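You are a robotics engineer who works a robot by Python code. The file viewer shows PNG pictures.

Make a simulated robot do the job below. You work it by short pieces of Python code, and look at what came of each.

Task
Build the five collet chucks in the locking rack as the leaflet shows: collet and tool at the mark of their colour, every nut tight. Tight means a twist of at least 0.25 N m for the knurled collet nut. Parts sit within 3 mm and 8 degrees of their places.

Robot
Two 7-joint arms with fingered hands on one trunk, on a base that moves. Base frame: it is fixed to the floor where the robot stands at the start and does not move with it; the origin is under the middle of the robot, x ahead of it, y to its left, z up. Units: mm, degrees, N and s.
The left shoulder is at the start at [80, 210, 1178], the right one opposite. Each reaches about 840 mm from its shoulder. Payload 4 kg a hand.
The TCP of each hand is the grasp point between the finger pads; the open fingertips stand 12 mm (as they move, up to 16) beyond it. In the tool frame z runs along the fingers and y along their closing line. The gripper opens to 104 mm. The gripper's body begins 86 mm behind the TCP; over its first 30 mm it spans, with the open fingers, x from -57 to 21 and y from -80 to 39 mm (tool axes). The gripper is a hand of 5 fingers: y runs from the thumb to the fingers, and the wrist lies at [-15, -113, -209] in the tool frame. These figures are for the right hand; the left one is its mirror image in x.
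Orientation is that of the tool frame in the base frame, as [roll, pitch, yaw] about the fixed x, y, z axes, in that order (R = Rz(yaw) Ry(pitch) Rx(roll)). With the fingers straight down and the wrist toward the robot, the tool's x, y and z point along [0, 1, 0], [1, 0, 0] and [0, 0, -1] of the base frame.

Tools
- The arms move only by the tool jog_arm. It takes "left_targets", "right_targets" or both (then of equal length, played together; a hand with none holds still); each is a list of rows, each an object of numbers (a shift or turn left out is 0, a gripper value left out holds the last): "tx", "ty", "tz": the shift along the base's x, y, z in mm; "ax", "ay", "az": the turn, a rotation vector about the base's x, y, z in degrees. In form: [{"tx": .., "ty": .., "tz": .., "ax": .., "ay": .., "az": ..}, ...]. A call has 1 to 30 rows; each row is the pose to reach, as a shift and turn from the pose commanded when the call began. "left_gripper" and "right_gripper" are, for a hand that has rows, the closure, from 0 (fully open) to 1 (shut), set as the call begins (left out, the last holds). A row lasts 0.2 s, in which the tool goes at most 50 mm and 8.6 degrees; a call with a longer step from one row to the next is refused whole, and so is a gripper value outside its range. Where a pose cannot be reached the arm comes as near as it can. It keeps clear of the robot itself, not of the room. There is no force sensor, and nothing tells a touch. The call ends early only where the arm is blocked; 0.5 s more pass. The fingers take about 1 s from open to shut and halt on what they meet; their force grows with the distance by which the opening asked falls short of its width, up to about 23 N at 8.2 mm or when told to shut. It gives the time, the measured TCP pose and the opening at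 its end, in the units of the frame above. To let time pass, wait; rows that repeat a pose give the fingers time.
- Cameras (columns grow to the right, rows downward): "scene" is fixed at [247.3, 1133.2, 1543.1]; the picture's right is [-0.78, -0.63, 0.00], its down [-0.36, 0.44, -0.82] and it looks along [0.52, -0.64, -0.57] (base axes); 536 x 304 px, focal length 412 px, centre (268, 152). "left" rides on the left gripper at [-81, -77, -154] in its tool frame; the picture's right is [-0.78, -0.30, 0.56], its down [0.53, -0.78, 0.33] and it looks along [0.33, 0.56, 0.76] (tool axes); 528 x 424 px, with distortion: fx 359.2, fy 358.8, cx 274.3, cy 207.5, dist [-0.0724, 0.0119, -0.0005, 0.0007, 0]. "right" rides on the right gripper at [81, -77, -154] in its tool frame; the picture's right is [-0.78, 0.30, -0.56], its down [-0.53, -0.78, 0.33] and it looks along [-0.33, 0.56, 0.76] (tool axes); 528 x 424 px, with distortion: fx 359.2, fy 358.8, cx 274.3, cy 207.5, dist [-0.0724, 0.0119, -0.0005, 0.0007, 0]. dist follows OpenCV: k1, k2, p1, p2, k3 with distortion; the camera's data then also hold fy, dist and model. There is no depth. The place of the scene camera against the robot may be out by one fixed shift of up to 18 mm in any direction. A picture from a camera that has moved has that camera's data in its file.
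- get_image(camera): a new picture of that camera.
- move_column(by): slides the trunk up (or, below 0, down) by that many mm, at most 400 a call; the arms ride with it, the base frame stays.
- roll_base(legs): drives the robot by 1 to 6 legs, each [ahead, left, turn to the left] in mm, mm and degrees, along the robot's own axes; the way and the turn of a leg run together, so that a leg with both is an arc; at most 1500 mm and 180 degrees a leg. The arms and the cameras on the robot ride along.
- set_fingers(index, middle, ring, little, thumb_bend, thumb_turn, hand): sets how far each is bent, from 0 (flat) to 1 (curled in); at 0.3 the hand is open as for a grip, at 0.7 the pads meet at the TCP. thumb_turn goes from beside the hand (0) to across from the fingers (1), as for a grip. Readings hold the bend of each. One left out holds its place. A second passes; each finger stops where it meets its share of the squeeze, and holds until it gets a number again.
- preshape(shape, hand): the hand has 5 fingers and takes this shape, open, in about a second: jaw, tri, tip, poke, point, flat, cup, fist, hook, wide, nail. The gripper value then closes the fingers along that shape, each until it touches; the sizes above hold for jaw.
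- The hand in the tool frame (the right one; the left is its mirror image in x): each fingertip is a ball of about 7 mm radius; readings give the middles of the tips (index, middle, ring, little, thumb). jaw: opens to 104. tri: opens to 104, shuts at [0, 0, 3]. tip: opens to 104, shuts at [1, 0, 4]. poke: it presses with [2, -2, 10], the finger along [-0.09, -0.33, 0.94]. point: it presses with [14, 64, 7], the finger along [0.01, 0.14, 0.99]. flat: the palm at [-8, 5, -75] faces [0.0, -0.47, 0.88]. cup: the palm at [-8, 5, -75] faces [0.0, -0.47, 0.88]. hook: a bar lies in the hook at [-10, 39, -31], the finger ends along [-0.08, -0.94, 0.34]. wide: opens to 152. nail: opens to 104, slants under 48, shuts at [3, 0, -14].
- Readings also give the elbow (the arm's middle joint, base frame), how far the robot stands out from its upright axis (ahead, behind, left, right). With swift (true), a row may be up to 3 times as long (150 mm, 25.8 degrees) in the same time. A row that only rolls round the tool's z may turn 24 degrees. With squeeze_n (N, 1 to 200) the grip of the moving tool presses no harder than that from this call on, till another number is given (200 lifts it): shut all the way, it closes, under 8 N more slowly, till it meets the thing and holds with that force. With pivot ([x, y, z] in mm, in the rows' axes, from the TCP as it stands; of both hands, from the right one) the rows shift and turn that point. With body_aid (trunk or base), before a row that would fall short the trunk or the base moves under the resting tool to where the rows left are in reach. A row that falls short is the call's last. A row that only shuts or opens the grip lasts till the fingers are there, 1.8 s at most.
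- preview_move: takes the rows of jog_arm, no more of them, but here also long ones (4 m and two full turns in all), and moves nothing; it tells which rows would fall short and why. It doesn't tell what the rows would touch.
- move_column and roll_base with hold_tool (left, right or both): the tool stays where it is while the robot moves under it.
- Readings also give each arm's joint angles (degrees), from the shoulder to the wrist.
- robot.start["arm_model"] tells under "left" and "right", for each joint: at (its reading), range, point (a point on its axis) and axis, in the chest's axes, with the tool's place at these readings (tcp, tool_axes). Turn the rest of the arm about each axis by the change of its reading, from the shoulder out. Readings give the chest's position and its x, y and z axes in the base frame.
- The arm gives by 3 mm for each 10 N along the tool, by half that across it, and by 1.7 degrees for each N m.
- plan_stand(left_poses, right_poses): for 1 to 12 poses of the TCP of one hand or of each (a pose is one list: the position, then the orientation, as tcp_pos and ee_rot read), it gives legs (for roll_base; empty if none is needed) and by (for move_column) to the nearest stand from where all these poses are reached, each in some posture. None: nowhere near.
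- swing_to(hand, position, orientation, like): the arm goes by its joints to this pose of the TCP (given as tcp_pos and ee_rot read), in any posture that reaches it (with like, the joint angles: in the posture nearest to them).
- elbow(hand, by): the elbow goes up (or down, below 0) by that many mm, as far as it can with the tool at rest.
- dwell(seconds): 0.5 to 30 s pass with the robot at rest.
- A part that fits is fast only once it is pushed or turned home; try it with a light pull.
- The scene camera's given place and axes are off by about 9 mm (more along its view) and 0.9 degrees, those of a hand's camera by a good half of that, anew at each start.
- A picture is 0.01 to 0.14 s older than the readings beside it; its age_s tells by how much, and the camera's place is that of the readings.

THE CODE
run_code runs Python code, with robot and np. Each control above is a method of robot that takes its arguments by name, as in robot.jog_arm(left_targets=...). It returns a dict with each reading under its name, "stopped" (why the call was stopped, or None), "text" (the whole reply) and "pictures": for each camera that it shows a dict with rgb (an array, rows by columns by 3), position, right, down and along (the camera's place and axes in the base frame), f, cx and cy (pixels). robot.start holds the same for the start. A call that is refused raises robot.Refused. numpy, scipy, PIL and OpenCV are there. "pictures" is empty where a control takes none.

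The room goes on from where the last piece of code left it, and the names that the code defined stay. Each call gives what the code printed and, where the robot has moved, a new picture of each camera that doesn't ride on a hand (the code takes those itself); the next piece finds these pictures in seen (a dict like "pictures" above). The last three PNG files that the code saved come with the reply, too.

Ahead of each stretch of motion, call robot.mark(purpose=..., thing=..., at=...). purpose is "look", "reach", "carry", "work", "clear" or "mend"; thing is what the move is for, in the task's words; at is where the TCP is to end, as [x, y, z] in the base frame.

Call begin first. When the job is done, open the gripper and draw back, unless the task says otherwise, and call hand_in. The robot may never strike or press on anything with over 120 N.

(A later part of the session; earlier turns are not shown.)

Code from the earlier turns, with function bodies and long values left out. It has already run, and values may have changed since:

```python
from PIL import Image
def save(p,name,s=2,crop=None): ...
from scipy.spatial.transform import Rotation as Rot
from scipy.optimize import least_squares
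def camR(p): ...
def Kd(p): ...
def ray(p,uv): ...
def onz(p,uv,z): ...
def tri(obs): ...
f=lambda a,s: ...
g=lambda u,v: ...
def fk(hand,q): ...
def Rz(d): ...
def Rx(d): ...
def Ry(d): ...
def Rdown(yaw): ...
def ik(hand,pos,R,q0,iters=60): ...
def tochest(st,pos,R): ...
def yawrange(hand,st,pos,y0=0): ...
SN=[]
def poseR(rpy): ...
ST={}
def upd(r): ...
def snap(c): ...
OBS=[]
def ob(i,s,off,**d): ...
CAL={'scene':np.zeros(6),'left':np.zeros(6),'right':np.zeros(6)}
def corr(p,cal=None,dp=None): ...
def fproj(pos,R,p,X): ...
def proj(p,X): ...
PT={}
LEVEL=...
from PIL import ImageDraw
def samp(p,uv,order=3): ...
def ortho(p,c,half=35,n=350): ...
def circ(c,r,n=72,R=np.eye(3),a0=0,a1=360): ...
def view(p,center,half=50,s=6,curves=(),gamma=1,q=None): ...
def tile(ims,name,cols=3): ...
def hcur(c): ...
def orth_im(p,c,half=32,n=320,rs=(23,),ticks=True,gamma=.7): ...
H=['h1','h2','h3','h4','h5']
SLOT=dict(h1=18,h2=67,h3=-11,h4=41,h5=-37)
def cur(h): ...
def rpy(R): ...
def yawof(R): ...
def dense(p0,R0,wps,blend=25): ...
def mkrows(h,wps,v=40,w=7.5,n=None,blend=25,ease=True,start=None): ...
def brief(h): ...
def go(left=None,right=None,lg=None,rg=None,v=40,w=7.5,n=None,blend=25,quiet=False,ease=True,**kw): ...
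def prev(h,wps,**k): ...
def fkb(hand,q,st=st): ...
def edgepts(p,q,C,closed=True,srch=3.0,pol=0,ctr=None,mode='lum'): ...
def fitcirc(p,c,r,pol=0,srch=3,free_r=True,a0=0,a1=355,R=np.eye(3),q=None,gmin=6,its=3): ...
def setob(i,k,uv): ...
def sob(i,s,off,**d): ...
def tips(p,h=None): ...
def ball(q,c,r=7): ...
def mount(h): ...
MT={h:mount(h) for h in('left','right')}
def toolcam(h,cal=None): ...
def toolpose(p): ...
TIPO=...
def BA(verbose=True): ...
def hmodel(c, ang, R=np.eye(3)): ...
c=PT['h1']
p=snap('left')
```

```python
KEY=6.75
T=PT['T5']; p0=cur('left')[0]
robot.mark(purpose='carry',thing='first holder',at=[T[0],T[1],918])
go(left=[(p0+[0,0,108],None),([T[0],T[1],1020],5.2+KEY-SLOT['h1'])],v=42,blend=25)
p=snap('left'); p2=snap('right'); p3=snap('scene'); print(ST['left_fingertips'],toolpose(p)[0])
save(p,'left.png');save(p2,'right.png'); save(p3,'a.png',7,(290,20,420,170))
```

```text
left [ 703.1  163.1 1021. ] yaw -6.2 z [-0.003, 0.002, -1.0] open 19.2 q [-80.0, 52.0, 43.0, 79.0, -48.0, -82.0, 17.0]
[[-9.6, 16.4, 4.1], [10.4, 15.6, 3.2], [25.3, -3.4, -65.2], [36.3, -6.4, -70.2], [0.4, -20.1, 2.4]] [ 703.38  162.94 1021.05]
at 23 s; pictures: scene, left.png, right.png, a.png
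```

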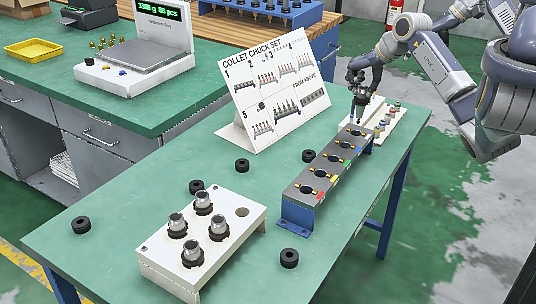

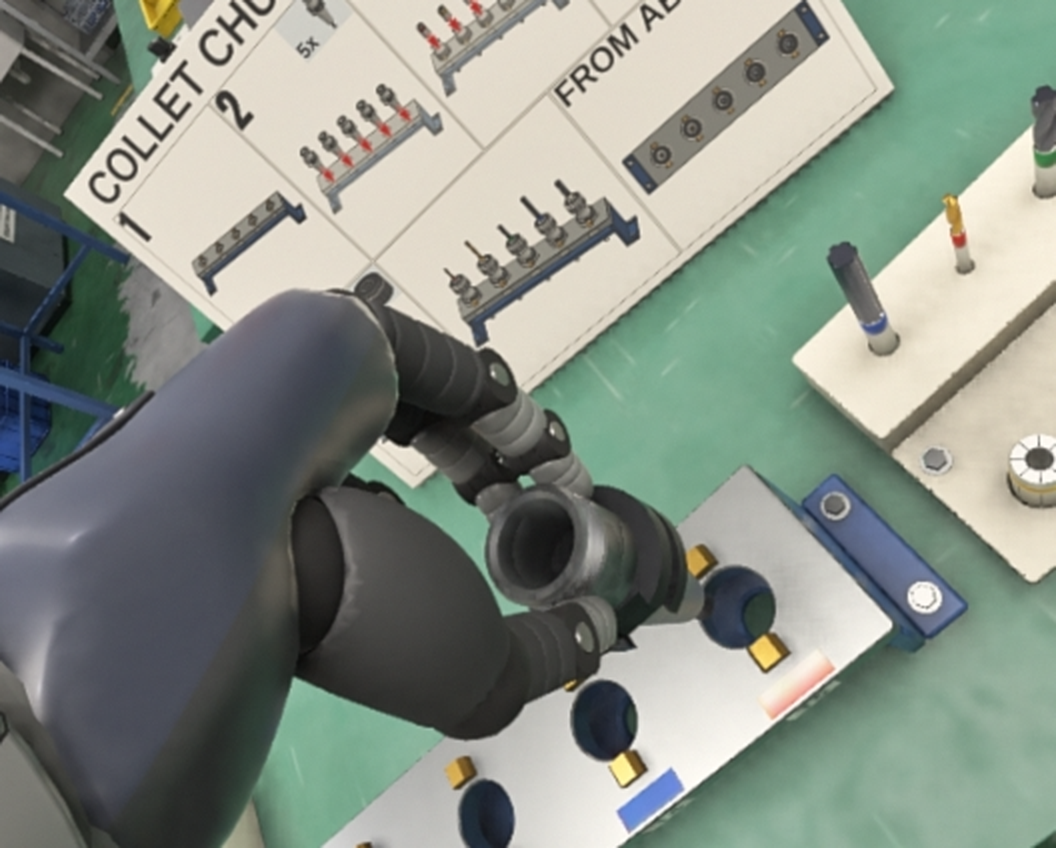

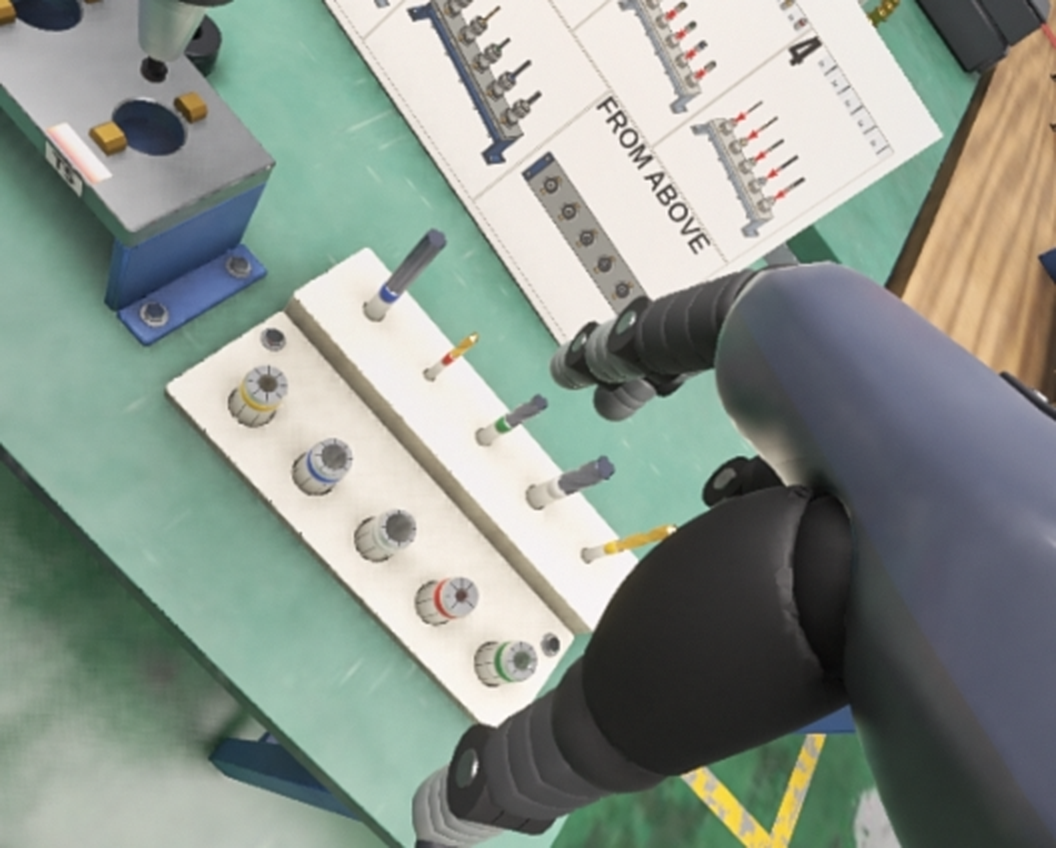

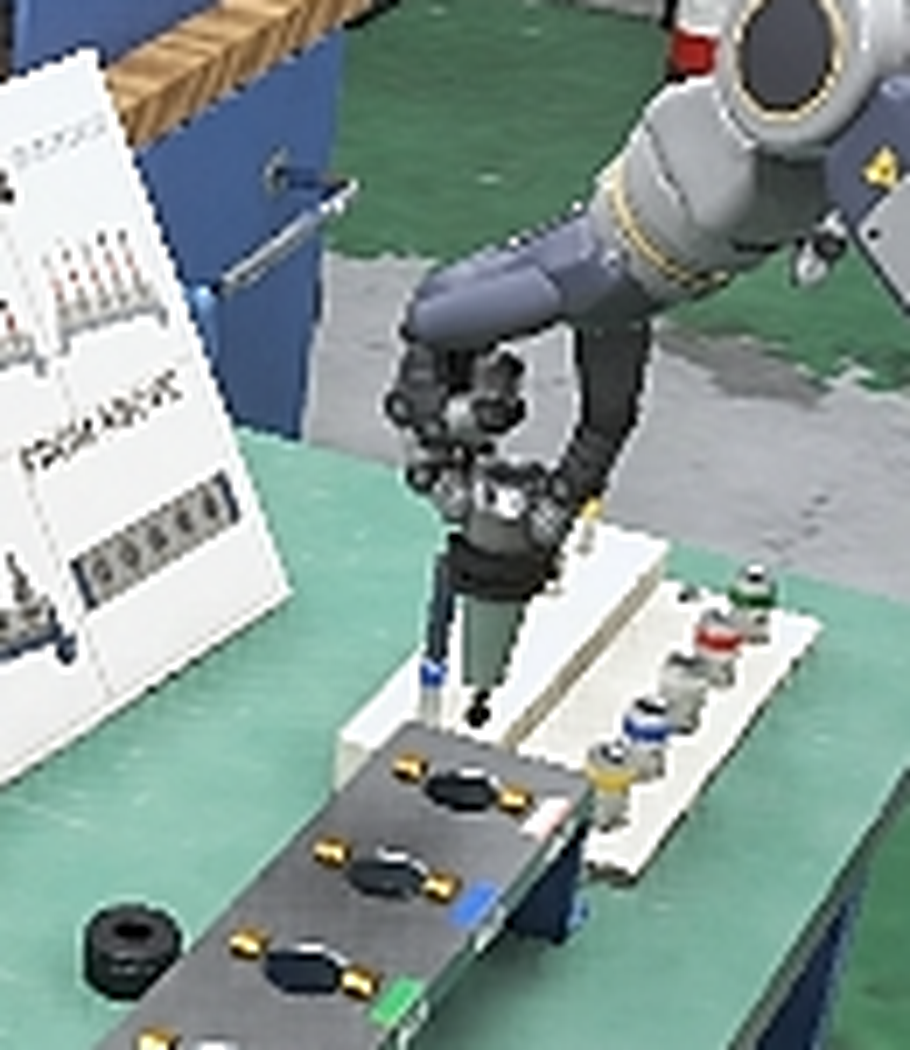

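```python
print(p['id'],p2['id'],p3['id'])
sob(13,2,(0,0),rFR=(747,464),rNR=(894,626),lfR=(895,89),lfL=(415,488),lfTL=(64,193),tbFL=(792,360),bB=(883,342),bR=(964,267),cY=(1040,459),uB=(842,253))
for n in '345':
    r=fitcirc(SN[13],PT['T'+n],16.4,pol=1,srch=4); print(r)
    if r['inl']>.6: setob(13,'T'+n,r['uv'])
r=fitcirc(SN[14],PT['T5'],16.4,pol=1); print(r); setob(14,'T5',r['uv'])
sob(14,2,(0,0),rFR=(273,162),rNR=(130,231),tbFL=(367,247),cbNL=(165,388),lfTR=(943,134))
BA(False)
for k in ['T1','T2','T3','T4','T5']+H: print(k,PT[k])
print('stud',tri([(corr(SN[14]),(153/2,70/2)),(corr(SN[15]),(290+477/7,20+715/7))]))
print(toolpose(SN[13]),SN[13]['dp'])
tp,tR=toolpose(SN[13]); c=tp+tR@np.array([-1.5,-.9,-12])
tile([view(SN[13],c-[0,0,30],(100,70),5,hmodel(c,KEY)+[circ(PT['T5'],16.4)],.6)],'a.png')
```

```text
13 14 15
{'c': array([686.75, 317.61, 884.  ]), 'r': np.float64(16.851161369544293), 'uv': array([242.77, 409.2 ]), 'inl': np.float64(0.67)}
{'c': array([695.98, 240.3 , 883.98]), 'r': np.float64(16.98062199598545), 'uv': array([301.54, 359.93]), 'inl': np.float64(0.9)}
{'c': array([705.17, 162.86, 883.9 ]), 'r': np.float64(17.09786556002092), 'uv': array([367.52, 303.38]), 'inl': np.float64(0.79)}
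{'c': array([706.01, 164.13, 883.9 ]), 'r': np.float64(16.36688012587235), 'uv': array([74.84, 63.91]), 'inl': np.float64(0.72)}
{'scene': array([-5.34,  3.11,  5.59, -0.34,  0.06, -0.51]), 'left': array([-1.61, -1.46, -2.34,  0.02, -0.04,  0.26]), 'right': array([ 2.76, -1.96, 11.84, -0.41, -0.04, -0.01])} sd [2.45 2.49 2.32 0.12 0.12 0.11 0.66 0.72 1.16 0.11 0.09 0.09 0.71 0.77 1.26 0.14 0.14 0.1 ] tip [-0.52 -0.67  0.79 -1.16 -0.05 -0.47 -0.06  0.19 -0.21 -0.85 -0.81  1.32]
T1 [668.18 473.45 883.52]
T2 [677.93 395.94 883.45]
T3 [686.65 318.89 883.49]
T4 [695.94 241.59 883.47]
T5 [705.29 163.93 883.36]
h1 [740.08 626.5  923.53]
h2 [815.22 678.31 923.62]
h3 [730.75 710.77 923.64]
h4 [805.39 762.5  923.51]
h5 [720.32 795.48 923.56]
stud (array([702.77, 165.92, 922.82]), [0.3, 0.3])
(array([ 703.1 ,  163.83, 1021.07]), array([[ 0.11,  0.99, -0.  ],
       [ 0.99, -0.11,  0.  ],
       [ 0.  , -0.  , -1.  ]])) [-0.34  0.71 -0.09  0.05 -0.04  0.04]
at 23 s; pictures: a.png
```

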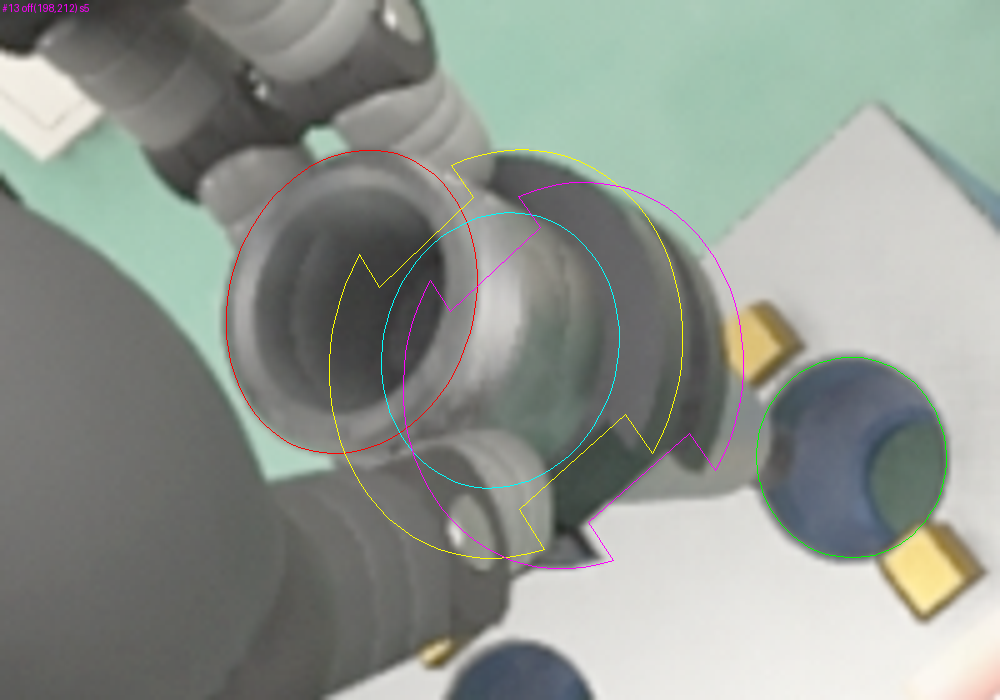

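```python
p0,R0=cur('left'); R1=Rx(-1.5)@R0
d=np.array([2.8,0.9,0])
robot.mark(purpose='carry',thing='first holder',at=[706,164,918])
go(left=[(p0+d+[0,0,-25],R1),(p0+d+[0,0,-103],R1)],v=16)
p=snap('left'); p2=snap('right'); print(ST['left_fingertips'],toolpose(p)[0])
c=PT['T5']+[0,0,45.3]
tile([view(p,c-[0,0,25],(90,80),4,hmodel(c,KEY),.6),view(p2,(90,60),(90,60),4,hmodel(c,KEY),.6)],'a.png')
```

```text
left [707.3 163.5 925.7] yaw -6.1 z [0.007, -0.031, -1.0] open 19.1 q [-81.0, 42.0, 48.0, 74.0, -44.0, -68.0, 24.0]
[[-8.5, 15.8, 3.8], [9.8, 15.2, 3.4], [25.3, -3.4, -65.2], [36.3, -6.4, -70.2], [1.0, -20.9, 3.0]] [708.22 162.84 926.92]
at 25 s; pictures: scene, a.png
```

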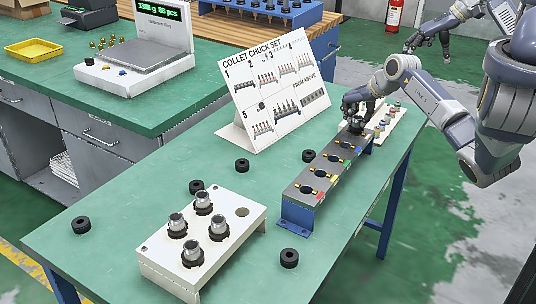

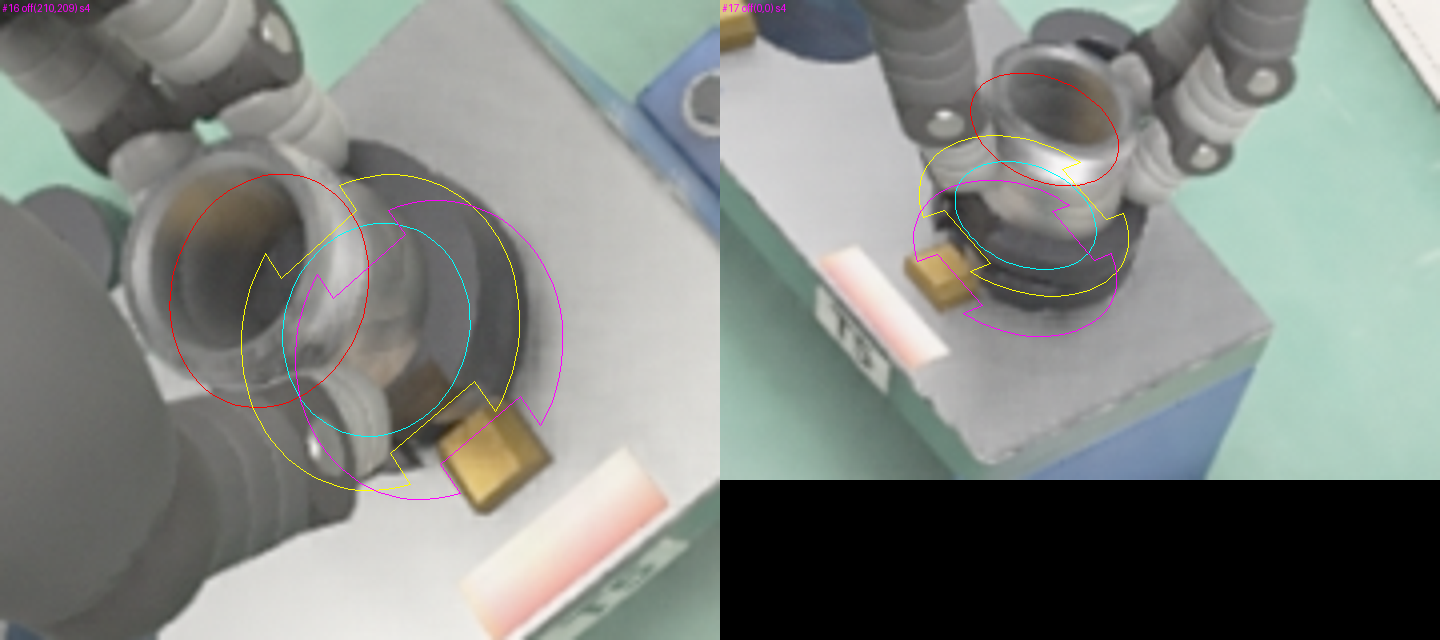

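```python
sob(16,4,(210,209),rFR=(433,-10)) if False else None
X,e=tri([(corr(SN[16]),(210+230/4,209+260/4)),(corr(SN[17]),(346/4,100/4))]); print(X,e)
def keyc(T):
    out=[]
    for a in (0,180):
        Rk=Rz(KEY+a); out.append(np.array([T+Rk@np.array(v) for v in ([17.5,-6,0],[29,-6,0],[29,6,0],[17.5,6,0],[17.5,-6,0],[17.5,-6,8],[29,-6,8],[29,6,8],[17.5,6,8],[17.5,-6,8])]))
    return out
rk=[np.array([PT[k] for k in('rFL','rFR','rNR','rNL')])]
tile([view(SN[16],c-[0,0,35],(90,80),4,hmodel(X,KEY)+keyc(PT['T5'])+rk,.6),view(SN[17],(80,60),(80,60),5,hmodel(X,KEY)+keyc(PT['T5'])+rk,.6),view(SN[13],PT['T5'],(45,45),7,keyc(PT['T5'])),view(SN[7],PT['T2'],(45,45),7,keyc(PT['T2'])+[circ(PT['T2'],16.5)])],'a.png',2)
```

```text
[706.23 161.88 939.56] [0.6, 0.6]
at 25 s; pictures: a.png
```

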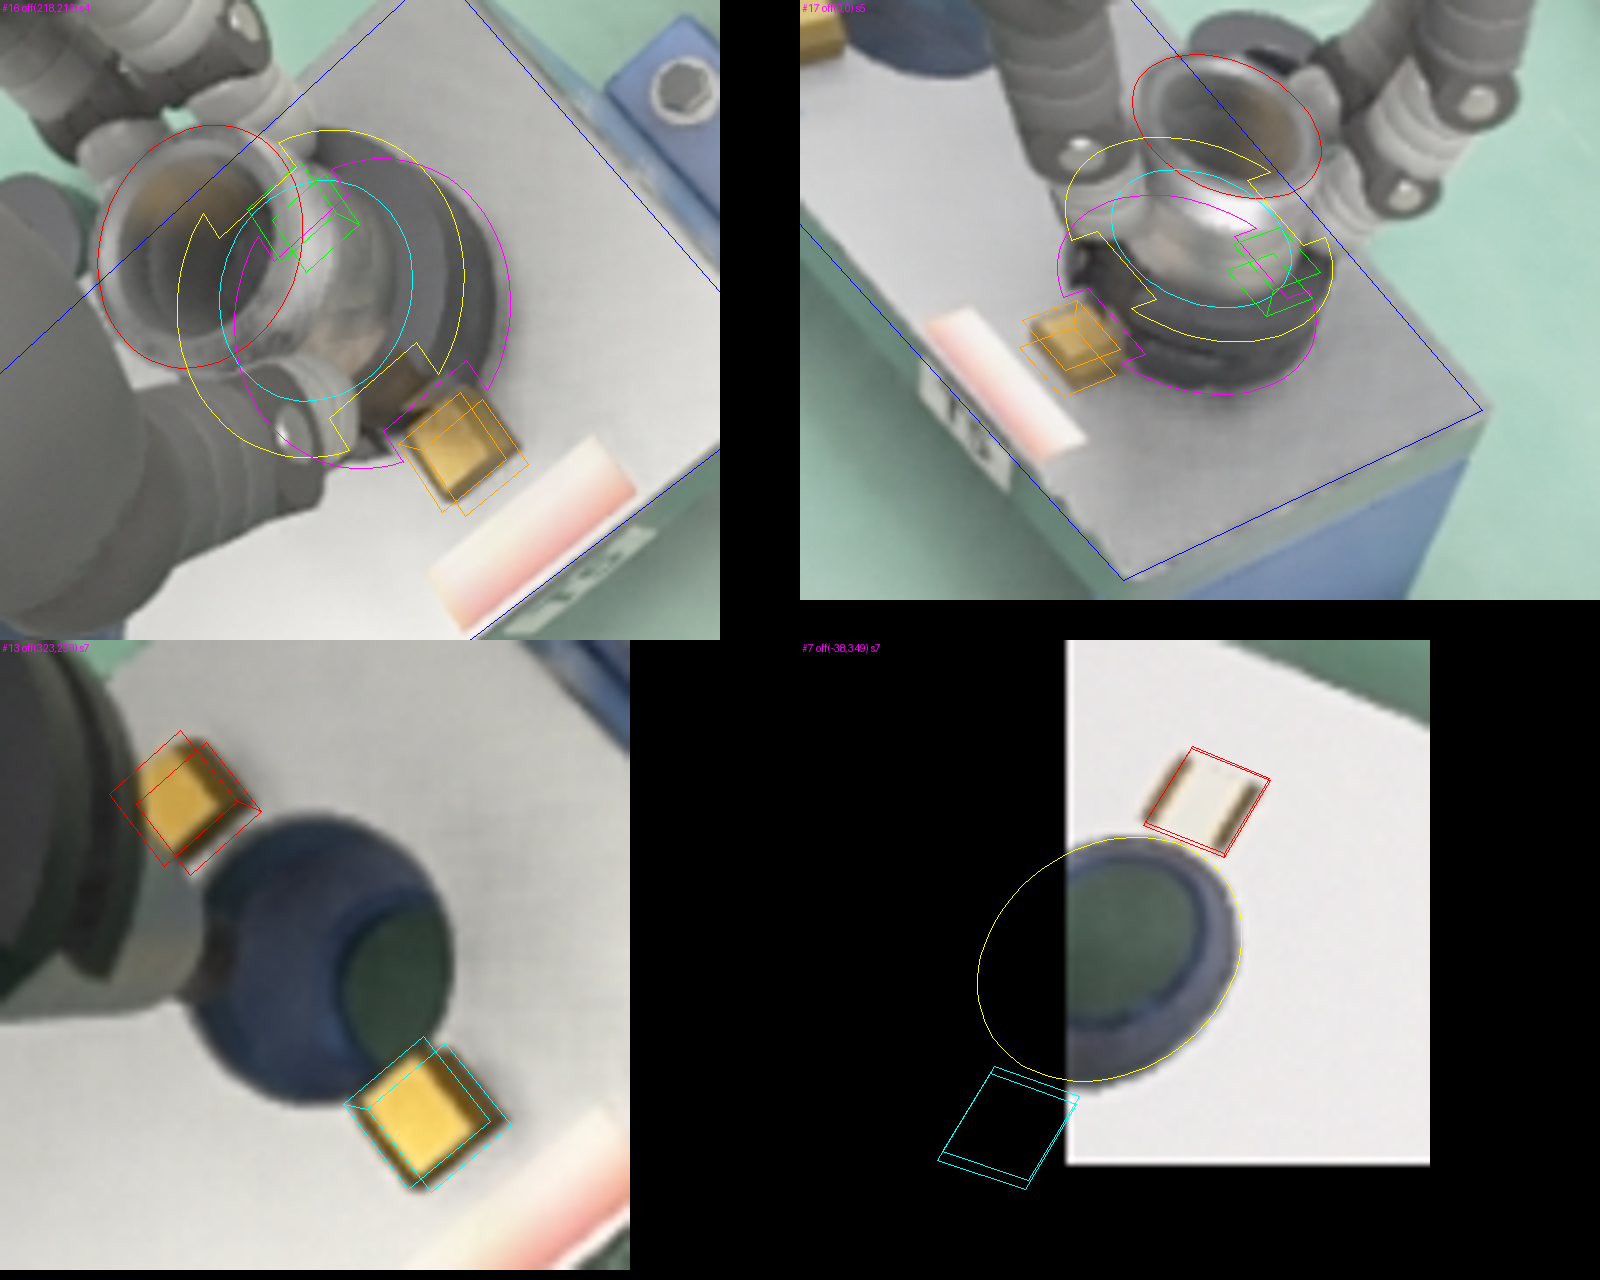

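```python
def rel(h,rows,g=None,**kw):
    rr=[dict(zip(['tx','ty','tz','ax','ay','az'],[float(x) for x in list(r)+[0]*(6-len(r))])) for r in rows]
    a={h+'_targets':rr}
    if g is not None: a[h+'_gripper']=float(g)
    r=upd(robot.jog_arm(**a,**kw))
    if r['stopped']: print('STOPPED',r['stopped'])
    extra=[l for l in r['text'].split('\n') if not any(l.startswith(k+':') for k in r)]
    if extra: print(extra)
    brief(h); return r
robot.mark(purpose='mend',thing='first holder',at=[705.5,164,918])
rel('left',[(0,0,9),(-1.8,0.6,10),(-1.8,0.6,6),(-1.8,0.6,2),(-1.8,0.6,0)])
p=snap('left'); p2=snap('right'); print(ST['left_fingertips'],toolpose(p)[0])
c=PT['T5']+[0,0,45.3]
tile([view(p,c-[0,0,25],(90,80),4,hmodel(c,KEY),.6),view(p2,(80,64),(80,64),5,hmodel(c,KEY),.6)],'a.png')
```

```text
left [705.9 165.1 920. ] yaw -6.1 z [-0.003, -0.024, -1.0] open 19.1 q [-82.0, 42.0, 48.0, 74.0, -44.0, -68.0, 24.0]
[[-8.1, 16.9, 3.9], [9.4, 16.1, 4.1], [25.3, -3.4, -65.2], [36.3, -6.4, -70.2], [0.0, -21.0, 3.2]] [706.08 164.12 920.49]
at 26 s; pictures: scene, a.png
```

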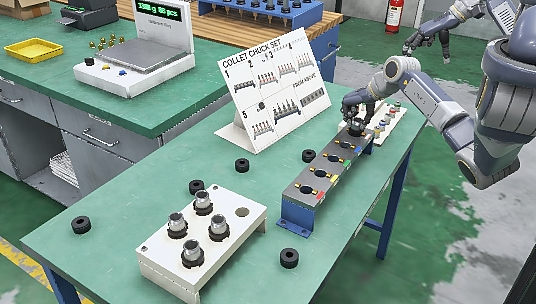

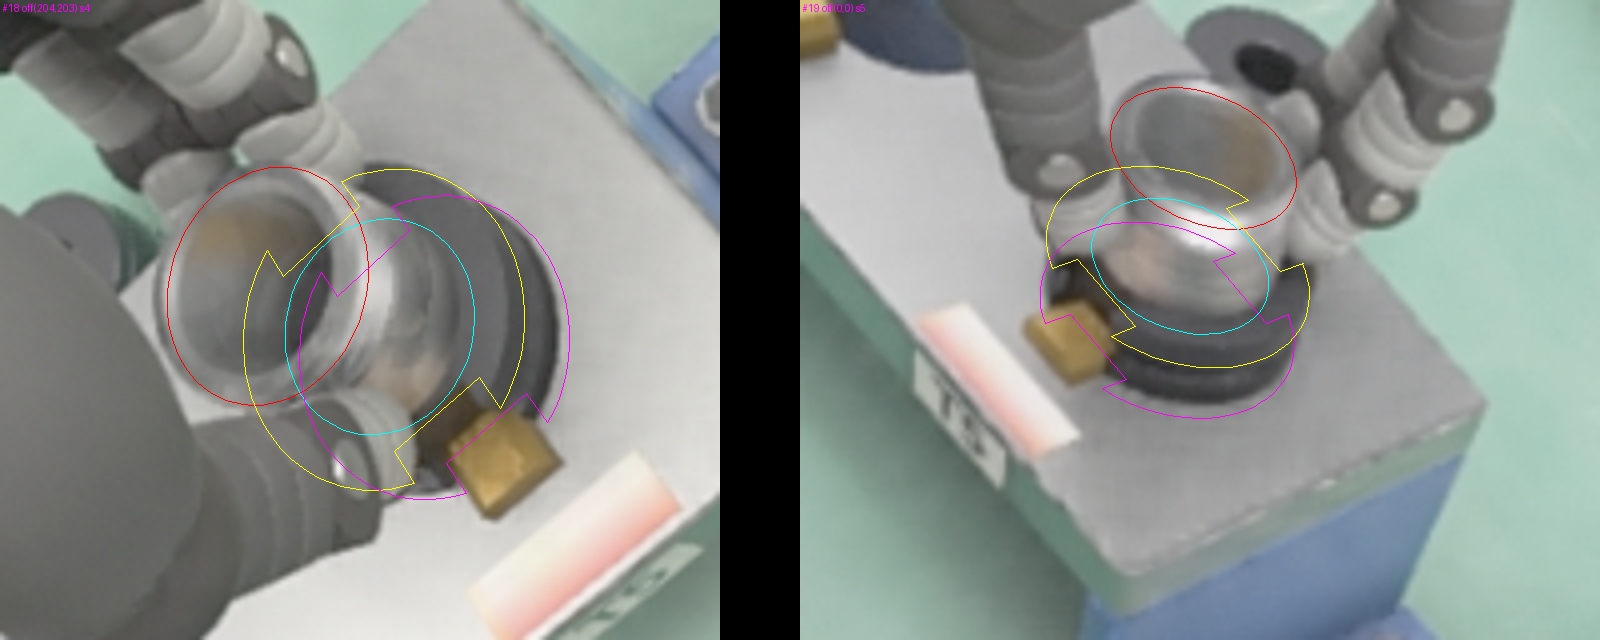

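```python
robot.mark(purpose='clear',thing='first holder',at=[706,164,925])
rel('left',[(0,0,1),(0,0,2),(0,0,3)],g=0.45)
p=snap('left'); p2=snap('right'); print(ST['left_fingertips'],toolpose(p)[0])
c=PT['T5']+[0,0,47.3]
tile([view(p,c-[0,0,25],(90,80),4,hmodel(c,KEY)+rk,.6),view(p2,(80,64),(80,64),5,hmodel(c,KEY)+rk,.6)],'a.png')
```

```text
left [704.9 165.3 920.1] yaw -6.0 z [-0.004, -0.024, -1.0] open 51.3 q [-81.0, 42.0, 48.0, 74.0, -44.0, -68.0, 24.0]
[[-8.7, 34.7, 4.7], [8.8, 33.9, 4.5], [24.5, -5.6, -61.3], [36.7, -8.1, -65.7], [1.2, -35.3, 2.7]] [705.67 165.02 920.95]
at 28 s; pictures: scene, a.png
```

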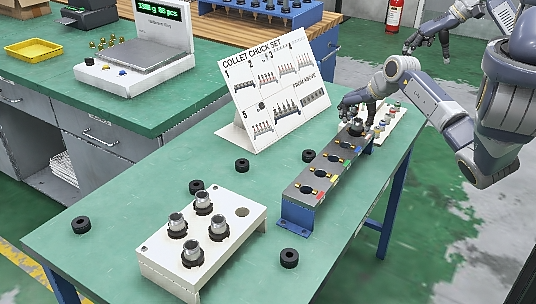

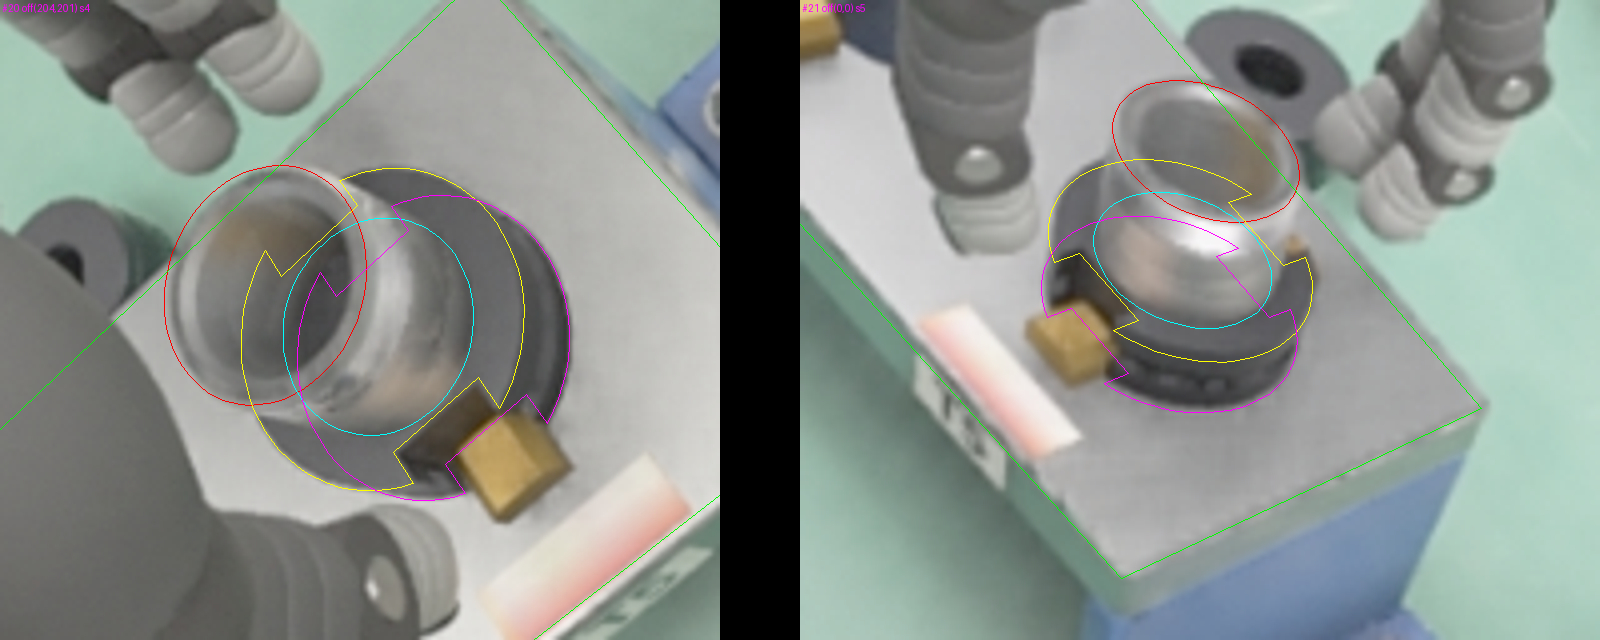

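```python
def est(h,p=None):
    p=p or snap(h); return (cur(h)[0]+toolpose(p)[0])/2
def reach_holder(h,yaw):
    c=PT[h]; p0=cur('left')[0]; t=c+Rdown(yaw)@np.array([0.8,0.5,0]); t[2]=912.5
    robot.mark(purpose='reach',thing='holder',at=t.tolist())
    go(left=[([p0[0],p0[1],972],None),([t[0],t[1],972],yaw),(t,yaw)],lg=0.45,v=45,blend=22)
    p=snap('left'); print(toolpose(p)[0],'want',t)
    tile([view(p,c-[0,0,20],(100,80),4,hmodel(c,SLOT[h]),.8)],'a.png'); return p
p=reach_holder('h3',-10)
```

```text
left [732.1 709.7 912.5] yaw -10.2 z [-0.002, -0.003, -1.0] open 57.5 q [-9.0, 41.0, 62.0, 83.0, -2.0, -89.0, -67.0]
[731.06 709.93 913.98] want [731.38 711.47 912.5 ]
at 31 s; pictures: scene, a.png
```

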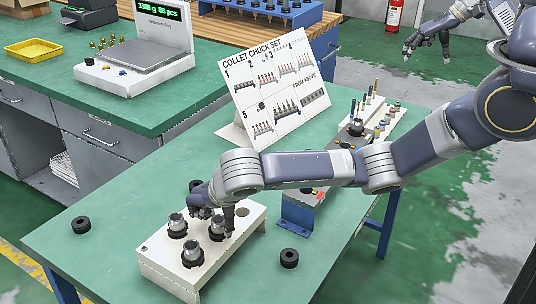

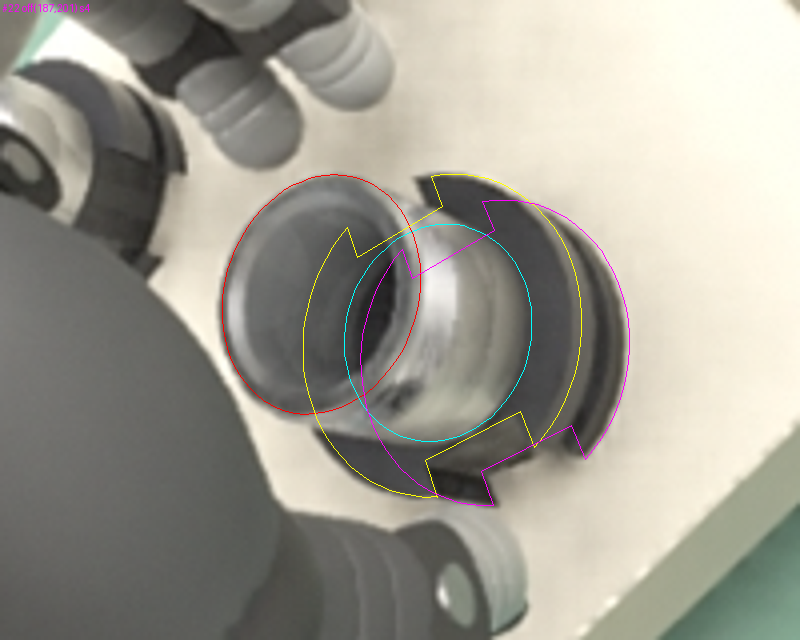

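```python
def carry_holder(h,Tn,shift,yaw0):
    robot.mark(purpose='reach',thing='holder',at=(cur('left')[0]+shift).tolist())
    rel('left',[shift],g=1.0); print(ST['left_fingertips'])
    pg=snap('left')
    T=PT[Tn]; p0=cur('left')[0]; yaw=yaw0+KEY-SLOT[h]
    t=T+Rdown(yaw)@np.array([1.0,0.3,0])
    robot.mark(purpose='carry',thing='holder',at=[t[0],t[1],919])
    go(left=[(p0+[0,0,106],None),([t[0],t[1],1016],yaw),([t[0],t[1],990],yaw)],v=42,blend=16)
    print(ST['left_fingertips'])
    return pg,t,yaw
def look_holder(Tn,dz,name='a.png'):
    p=snap('left'); s=snap('scene'); tp,tR=toolpose(p); print('cam tcp',tp)
    c=PT[Tn]+[0,0,dz if dz else tp[2]+12-PT[Tn][2]]
    cv=hmodel(c,KEY)
    tile([view(p,c-[0,0,35],(100,80),4,cv+keyc(PT[Tn])+rk,.6),view(s,c-[0,0,45],(32,40),8,cv+[np.array([c,c-[0,0,115]])],.7)],name)
    return p
SLOT['h3']=-9.5
pg,t,yaw=carry_holder('h3','T4',np.array([0,1.5,-.7]),-10.2)
p=look_holder('T4',None)
```

```text
left [732.9 711.4 912.9] yaw -10.1 z [-0.002, -0.003, -1.0] open 46.6 q [-9.0, 41.0, 62.0, 83.0, -2.0, -88.0, -67.0]
[[-10.1, 29.8, 4.0], [8.7, 28.9, 4.1], [25.1, -7.0, -55.8], [37.1, -7.4, -61.5], [-0.2, -32.4, 3.5]]
left [695.1 243.4 988.8] yaw 5.7 z [0.001, 0.005, -1.0] open 0.1 q [-80.0, 40.0, 44.0, 91.0, -48.0, -85.0, 24.0]
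[[-6.6, 2.8, 4.2], [8.4, -0.9, 2.2], [26.0, -4.5, -66.2], [36.4, -6.2, -71.1], [-0.2, -3.3, 1.2]]
cam tcp [695.35 242.85 989.42]
at 36 s; pictures: scene, a.png
```

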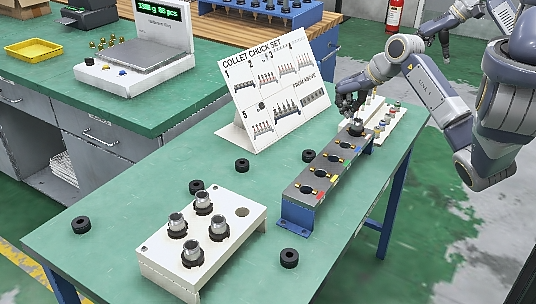

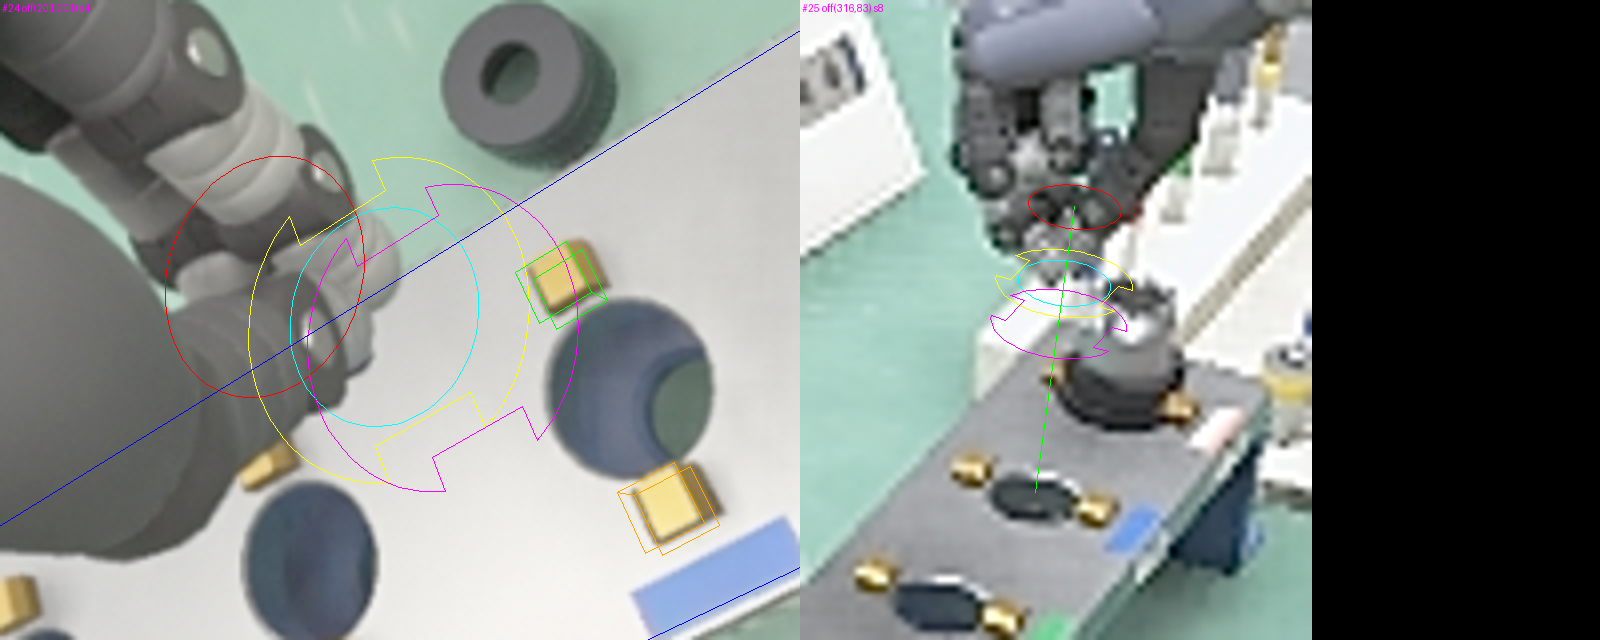

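```python
h='h3';yaw=-10
c=PT[h]; t=c+Rdown(yaw)@np.array([0.8,0.5,0]); t[2]=912.5
robot.mark(purpose='mend',thing='holder',at=t.tolist())
go(left=[([t[0],t[1],972],yaw),(t,yaw)],lg=0.45,v=45,blend=22)
p=snap('left'); print(toolpose(p)[0],'want',t)
tile([view(p,c-[0,0,20],(100,80),4,hmodel(c,SLOT[h]),.8)],'a.png')
```

```text
left [731.3 710.8 914.3] yaw -9.7 z [-0.001, -0.005, -1.0] open 57.0 q [-8.0, 40.0, 59.0, 83.0, 0.0, -89.0, -66.0]
[730.89 711.76 915.8 ] want [731.38 711.47 912.5 ]
at 39 s; pictures: scene, a.png
```

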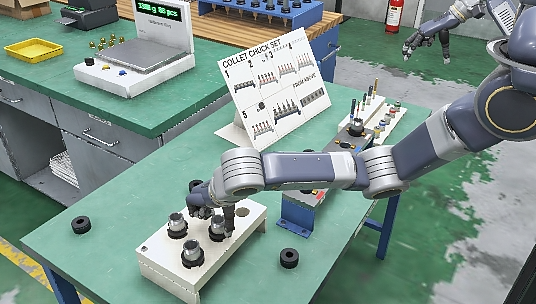

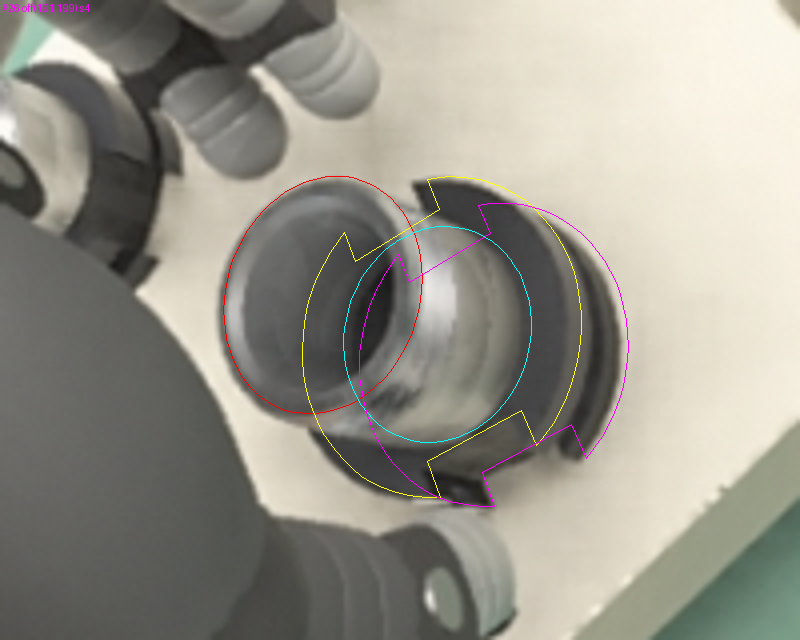

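```python
def grip(h,shift=(0,0,0),n=5,g=1.0,**kw):
    shift=np.array(shift,float)
    if np.linalg.norm(shift)<0.4: r=rel(h,[(0,0,0)],g=g,**kw)
    else: r=rel(h,[shift]*n,g=g,**kw)
    print('tips',ST[h+'_fingertips']); return ST[h+'_opening']
def carry_holder(h,Tn,shift,yaw0):
    robot.mark(purpose='reach',thing='holder',at=(cur('left')[0]+shift).tolist())
    o=grip('left',shift)
    assert 16<o<25,o
    pg=snap('left')
    T=PT[Tn]; p0=cur('left')[0]; yaw=yawof(cur('left')[1])+KEY-SLOT[h]
    t=T+Rdown(yaw)@np.array([1.0,0.3,0])
    robot.mark(purpose='carry',thing='holder',at=[t[0],t[1],919])
    go(left=[(p0+[0,0,106],None),([t[0],t[1],1016],yaw),([t[0],t[1],975],yaw)],v=42,blend=16)
    print(ST['left_fingertips'],'want',t)
    return pg,t,yaw
pg,t,yaw=carry_holder('h3','T4',np.array([0,0.5,-2.3]),-10.2)
p=look_holder('T4',None)
```

```text
left [731.  711.1 911.6] yaw -9.6 z [0.001, -0.005, -1.0] open 20.3 q [-8.0, 39.0, 60.0, 83.0, 1.0, -88.0, -66.0]
tips [[-10.0, 17.1, 4.4], [10.0, 14.6, 3.5], [24.9, -7.7, -61.4], [35.6, -8.1, -65.7], [-0.3, -20.8, 3.3]]
left [696.4 244.6 974.6] yaw 6.5 z [0.002, 0.0, -1.0] open 18.9 q [-78.0, 37.0, 41.0, 90.0, -45.0, -84.0, 28.0]
[[-8.6, 17.6, 4.1], [9.8, 16.1, 2.7], [26.2, -4.1, -65.9], [37.2, -6.1, -69.7], [1.4, -20.4, 3.5]] want [696.12 242.62 883.47]
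cam tcp [696.96 243.75 975.2 ]
at 44 s; pictures: scene, a.png
```

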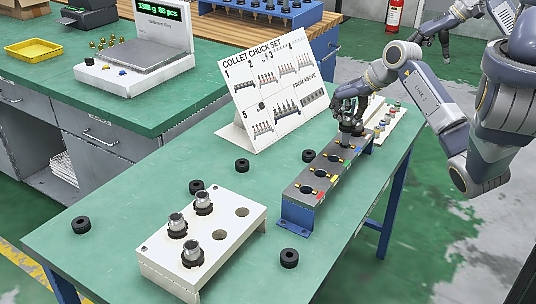

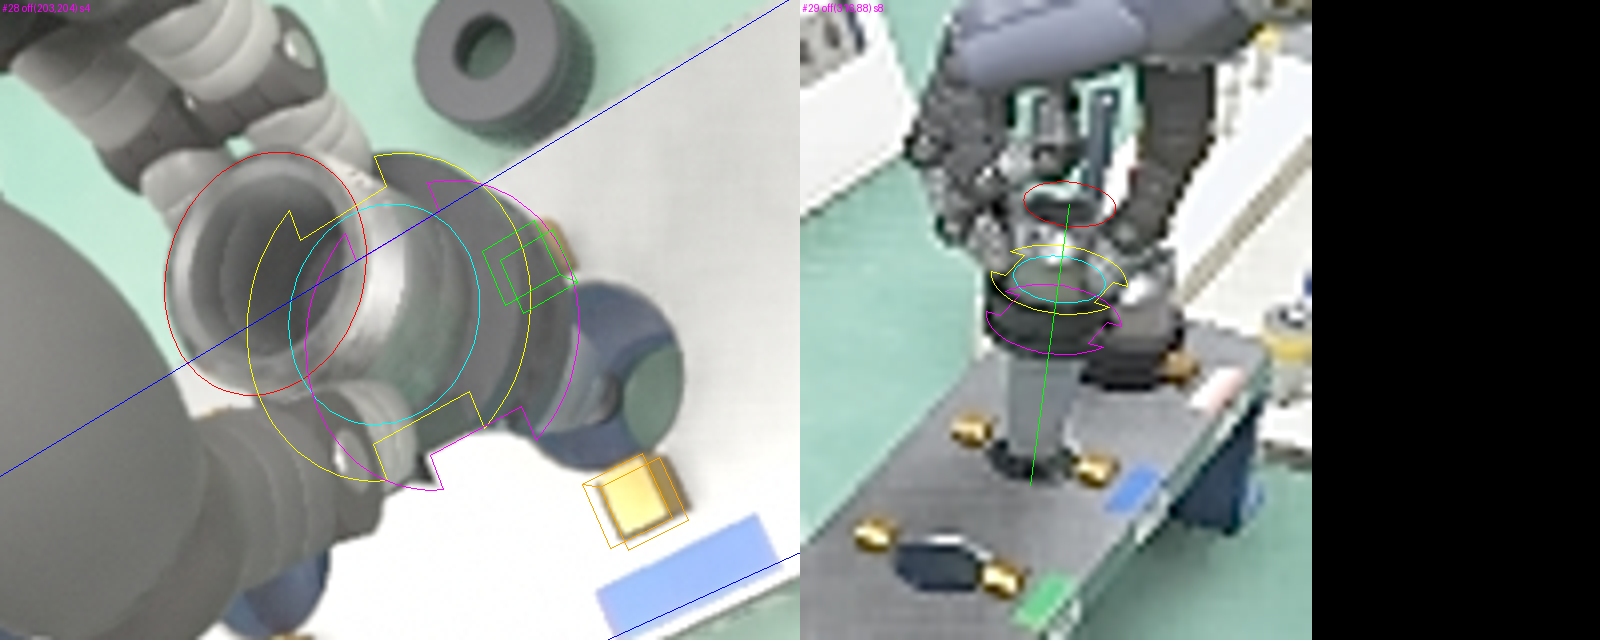

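```python
KEY=6.84; RK0=np.mean([PT['T%d'%i] for i in range(1,6)],0); RKR=Rz(KEY)
def rk2w(v): return RK0+np.atleast_2d(v)@RKR.T
for k in ['T1','T2','T3','T4','T5','rFL','rFR','rNR','rNL']: print(k,(PT[k]-RK0)@RKR)
def ortho_rk(p,y0,y1,x0=-50,x1=50,k=6,z=0):
    q=corr(p); ys=np.arange(y0,y1,-1/k)-.5/k; xs=np.arange(x1,x0,-1/k)-.5/k
    Y,X=np.meshgrid(ys,xs); W=rk2w(np.c_[X.ravel(),Y.ravel(),z+0*X.ravel()])
    im=Image.fromarray(np.clip(samp(p,proj(q,W)),0,255).reshape(len(xs),len(ys),3).astype(np.uint8)); d=ImageDraw.Draw(im)
    for y in range(int(y0//10*10),int(y1),-10): d.line([(y0-y)*k,0,(y0-y)*k,12],fill='red'); d.text(((y0-y)*k-8,14),str(y),fill='red')
    for x in range(x0,x1,10): d.line([0,(x1-x)*k,12,(x1-x)*k],fill='red'); d.text((14,(x1-x)*k-5),str(x),fill='red')
    return im
tile([ortho_rk(SN[13],-40,-210),ortho_rk(SN[8],-40,-210)],'a.png',1)
```

```text
T1 [ -0.06 155.8    0.06]
T2 [ 0.39 77.68 -0.01]
T3 [-0.13  0.15  0.03]
T4 [ -0.12 -77.71   0.01]
T5 [  -0.08 -155.93   -0.09]
rFL [ 44.36 199.04   0.  ]
rFR [  42.95 -198.65    0.11]
rNR [ -44.51 -198.57    0.07]
rNL [-43.7  198.26  -0.03]
at 44 s; pictures: a.png
```

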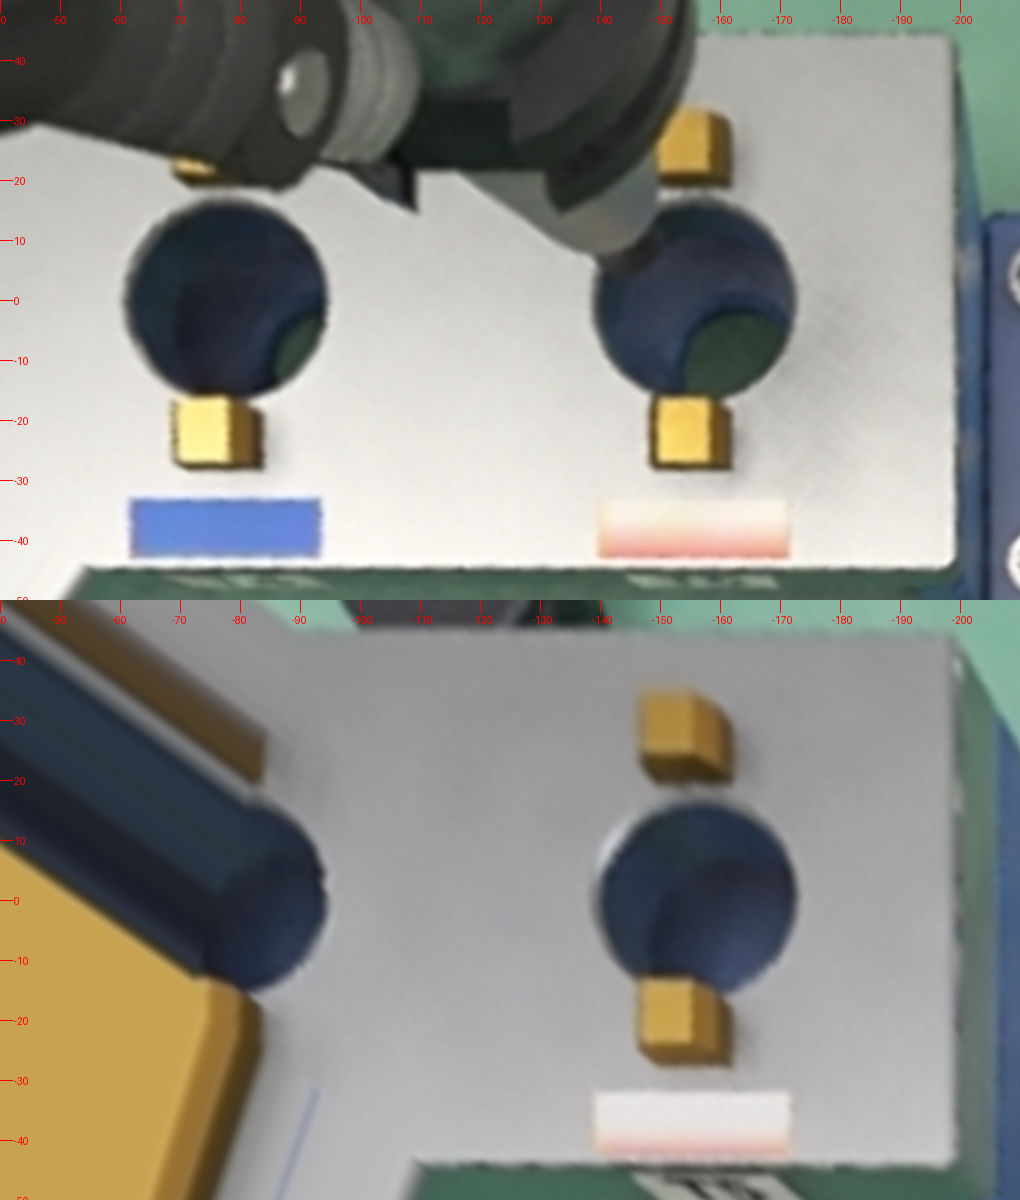

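```python
def seg3(a,b,step=2.5):
    a=np.array(a,float);b=np.array(b,float);n=max(3,int(np.linalg.norm(b-a)/step)); return a+(b-a)*np.linspace(.08,.92,n)[:,None]
TY={'T%d'%i:(3-i)*77.9 for i in range(1,6)}
for k,y in TY.items(): PT[k]=rk2w([0,y,0])[0]
EMPTY={'T1','T2','T3'}
def rackedges():
    E=[seg3([44.2,-215,0],[44.2,215,0],4),seg3([-44.2,-215,0],[-44.2,215,0],4),seg3([-44,-198.8,0],[44,-198.8,0]),seg3([-44,198.8,0],[44,198.8,0])]
    for k,y in TY.items():
        E+=[seg3([-32.5,y-16,0],[-32.5,y+16,0]),seg3([-42.5,y-16,0],[-32.5,y-16,0],1.2),seg3([-42.5,y+16,0],[-32.5,y+16,0],1.2)]
        if k in EMPTY: E.append(circ([0,y,0],16.8,40))
    return [rk2w(e) for e in E]
def locate(p,E=None,srch=4,verbose=True,sig=(1,.1)):
    E=E or rackedges(); x=np.zeros(6); W,Hh=p['rgb'].shape[1],p['rgb'].shape[0]
    q=corr(p,dp=x); pos=np.array(q['position']); R=camR(q)
    EE=[]
    for e in E:
        Xc=(e-pos)@R; m=(Xc[:,2]>50)&(np.abs(Xc[:,0])<.85*Xc[:,2])&(np.abs(Xc[:,1])<.7*Xc[:,2])
        if m.sum()>2: EE.append(e[m])
    C=np.concatenate(EE)
    for s in (srch,2,1.2):
        q=corr(p,dp=x); o=[edgepts(p,q,e,srch=s) for e in EE]
        e,nrm,g=[np.concatenate([a[k] for a in o]) for k in range(3)]; w=(g>7)*1.
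        fn=lambda x:np.r_[w*((proj(corr(p,dp=x),C)-e)*nrm).sum(1)/.4*.6,x/np.array([sig[0]]*3+[sig[1]]*3)]
        x=least_squares(fn,x,loss='cauchy',f_scale=1.0 if s<3 else 2).x
    r=fn(x)[:-6]/.6*.4; p['dp']=x
    if verbose: print('locate',p['id'],x,'inl',int(((np.abs(r)<.4)&(w>0)).sum()),'of',int(w.sum()))
    return x
def fit_holder(p,c,R0=np.eye(3),ang=KEY):
    # outer rim of the nose + flange edge on the side seen
    q=corr(p); d=np.array(q['position'])-c; az=np.degrees(np.arctan2(d[1],d[0]))
    a=fitcirc(p,c,15.4,srch=3,free_r=False,a0=az+100,a1=az+260)
    return a
p=SN[28]; locate(p); tp,tR=toolpose(p); print(tp)
def hmodel2(c,ang,R=np.eye(3)): return hmodel(c,ang,R)
c=PT['T4']+[0,0,tp[2]+12-PT['T4'][2]]
tile([view(p,c-[0,0,35],(100,80),5,hmodel(c,KEY)+rackedges()+[circ(PT['T4'],16.8)],.6)],'a.png')
```

```text
locate 28 [ 0.69  0.84 -2.26  0.16  0.12  0.12] inl 190 of 297
[697.12 245.18 973.05]
at 44 s; pictures: a.png
```

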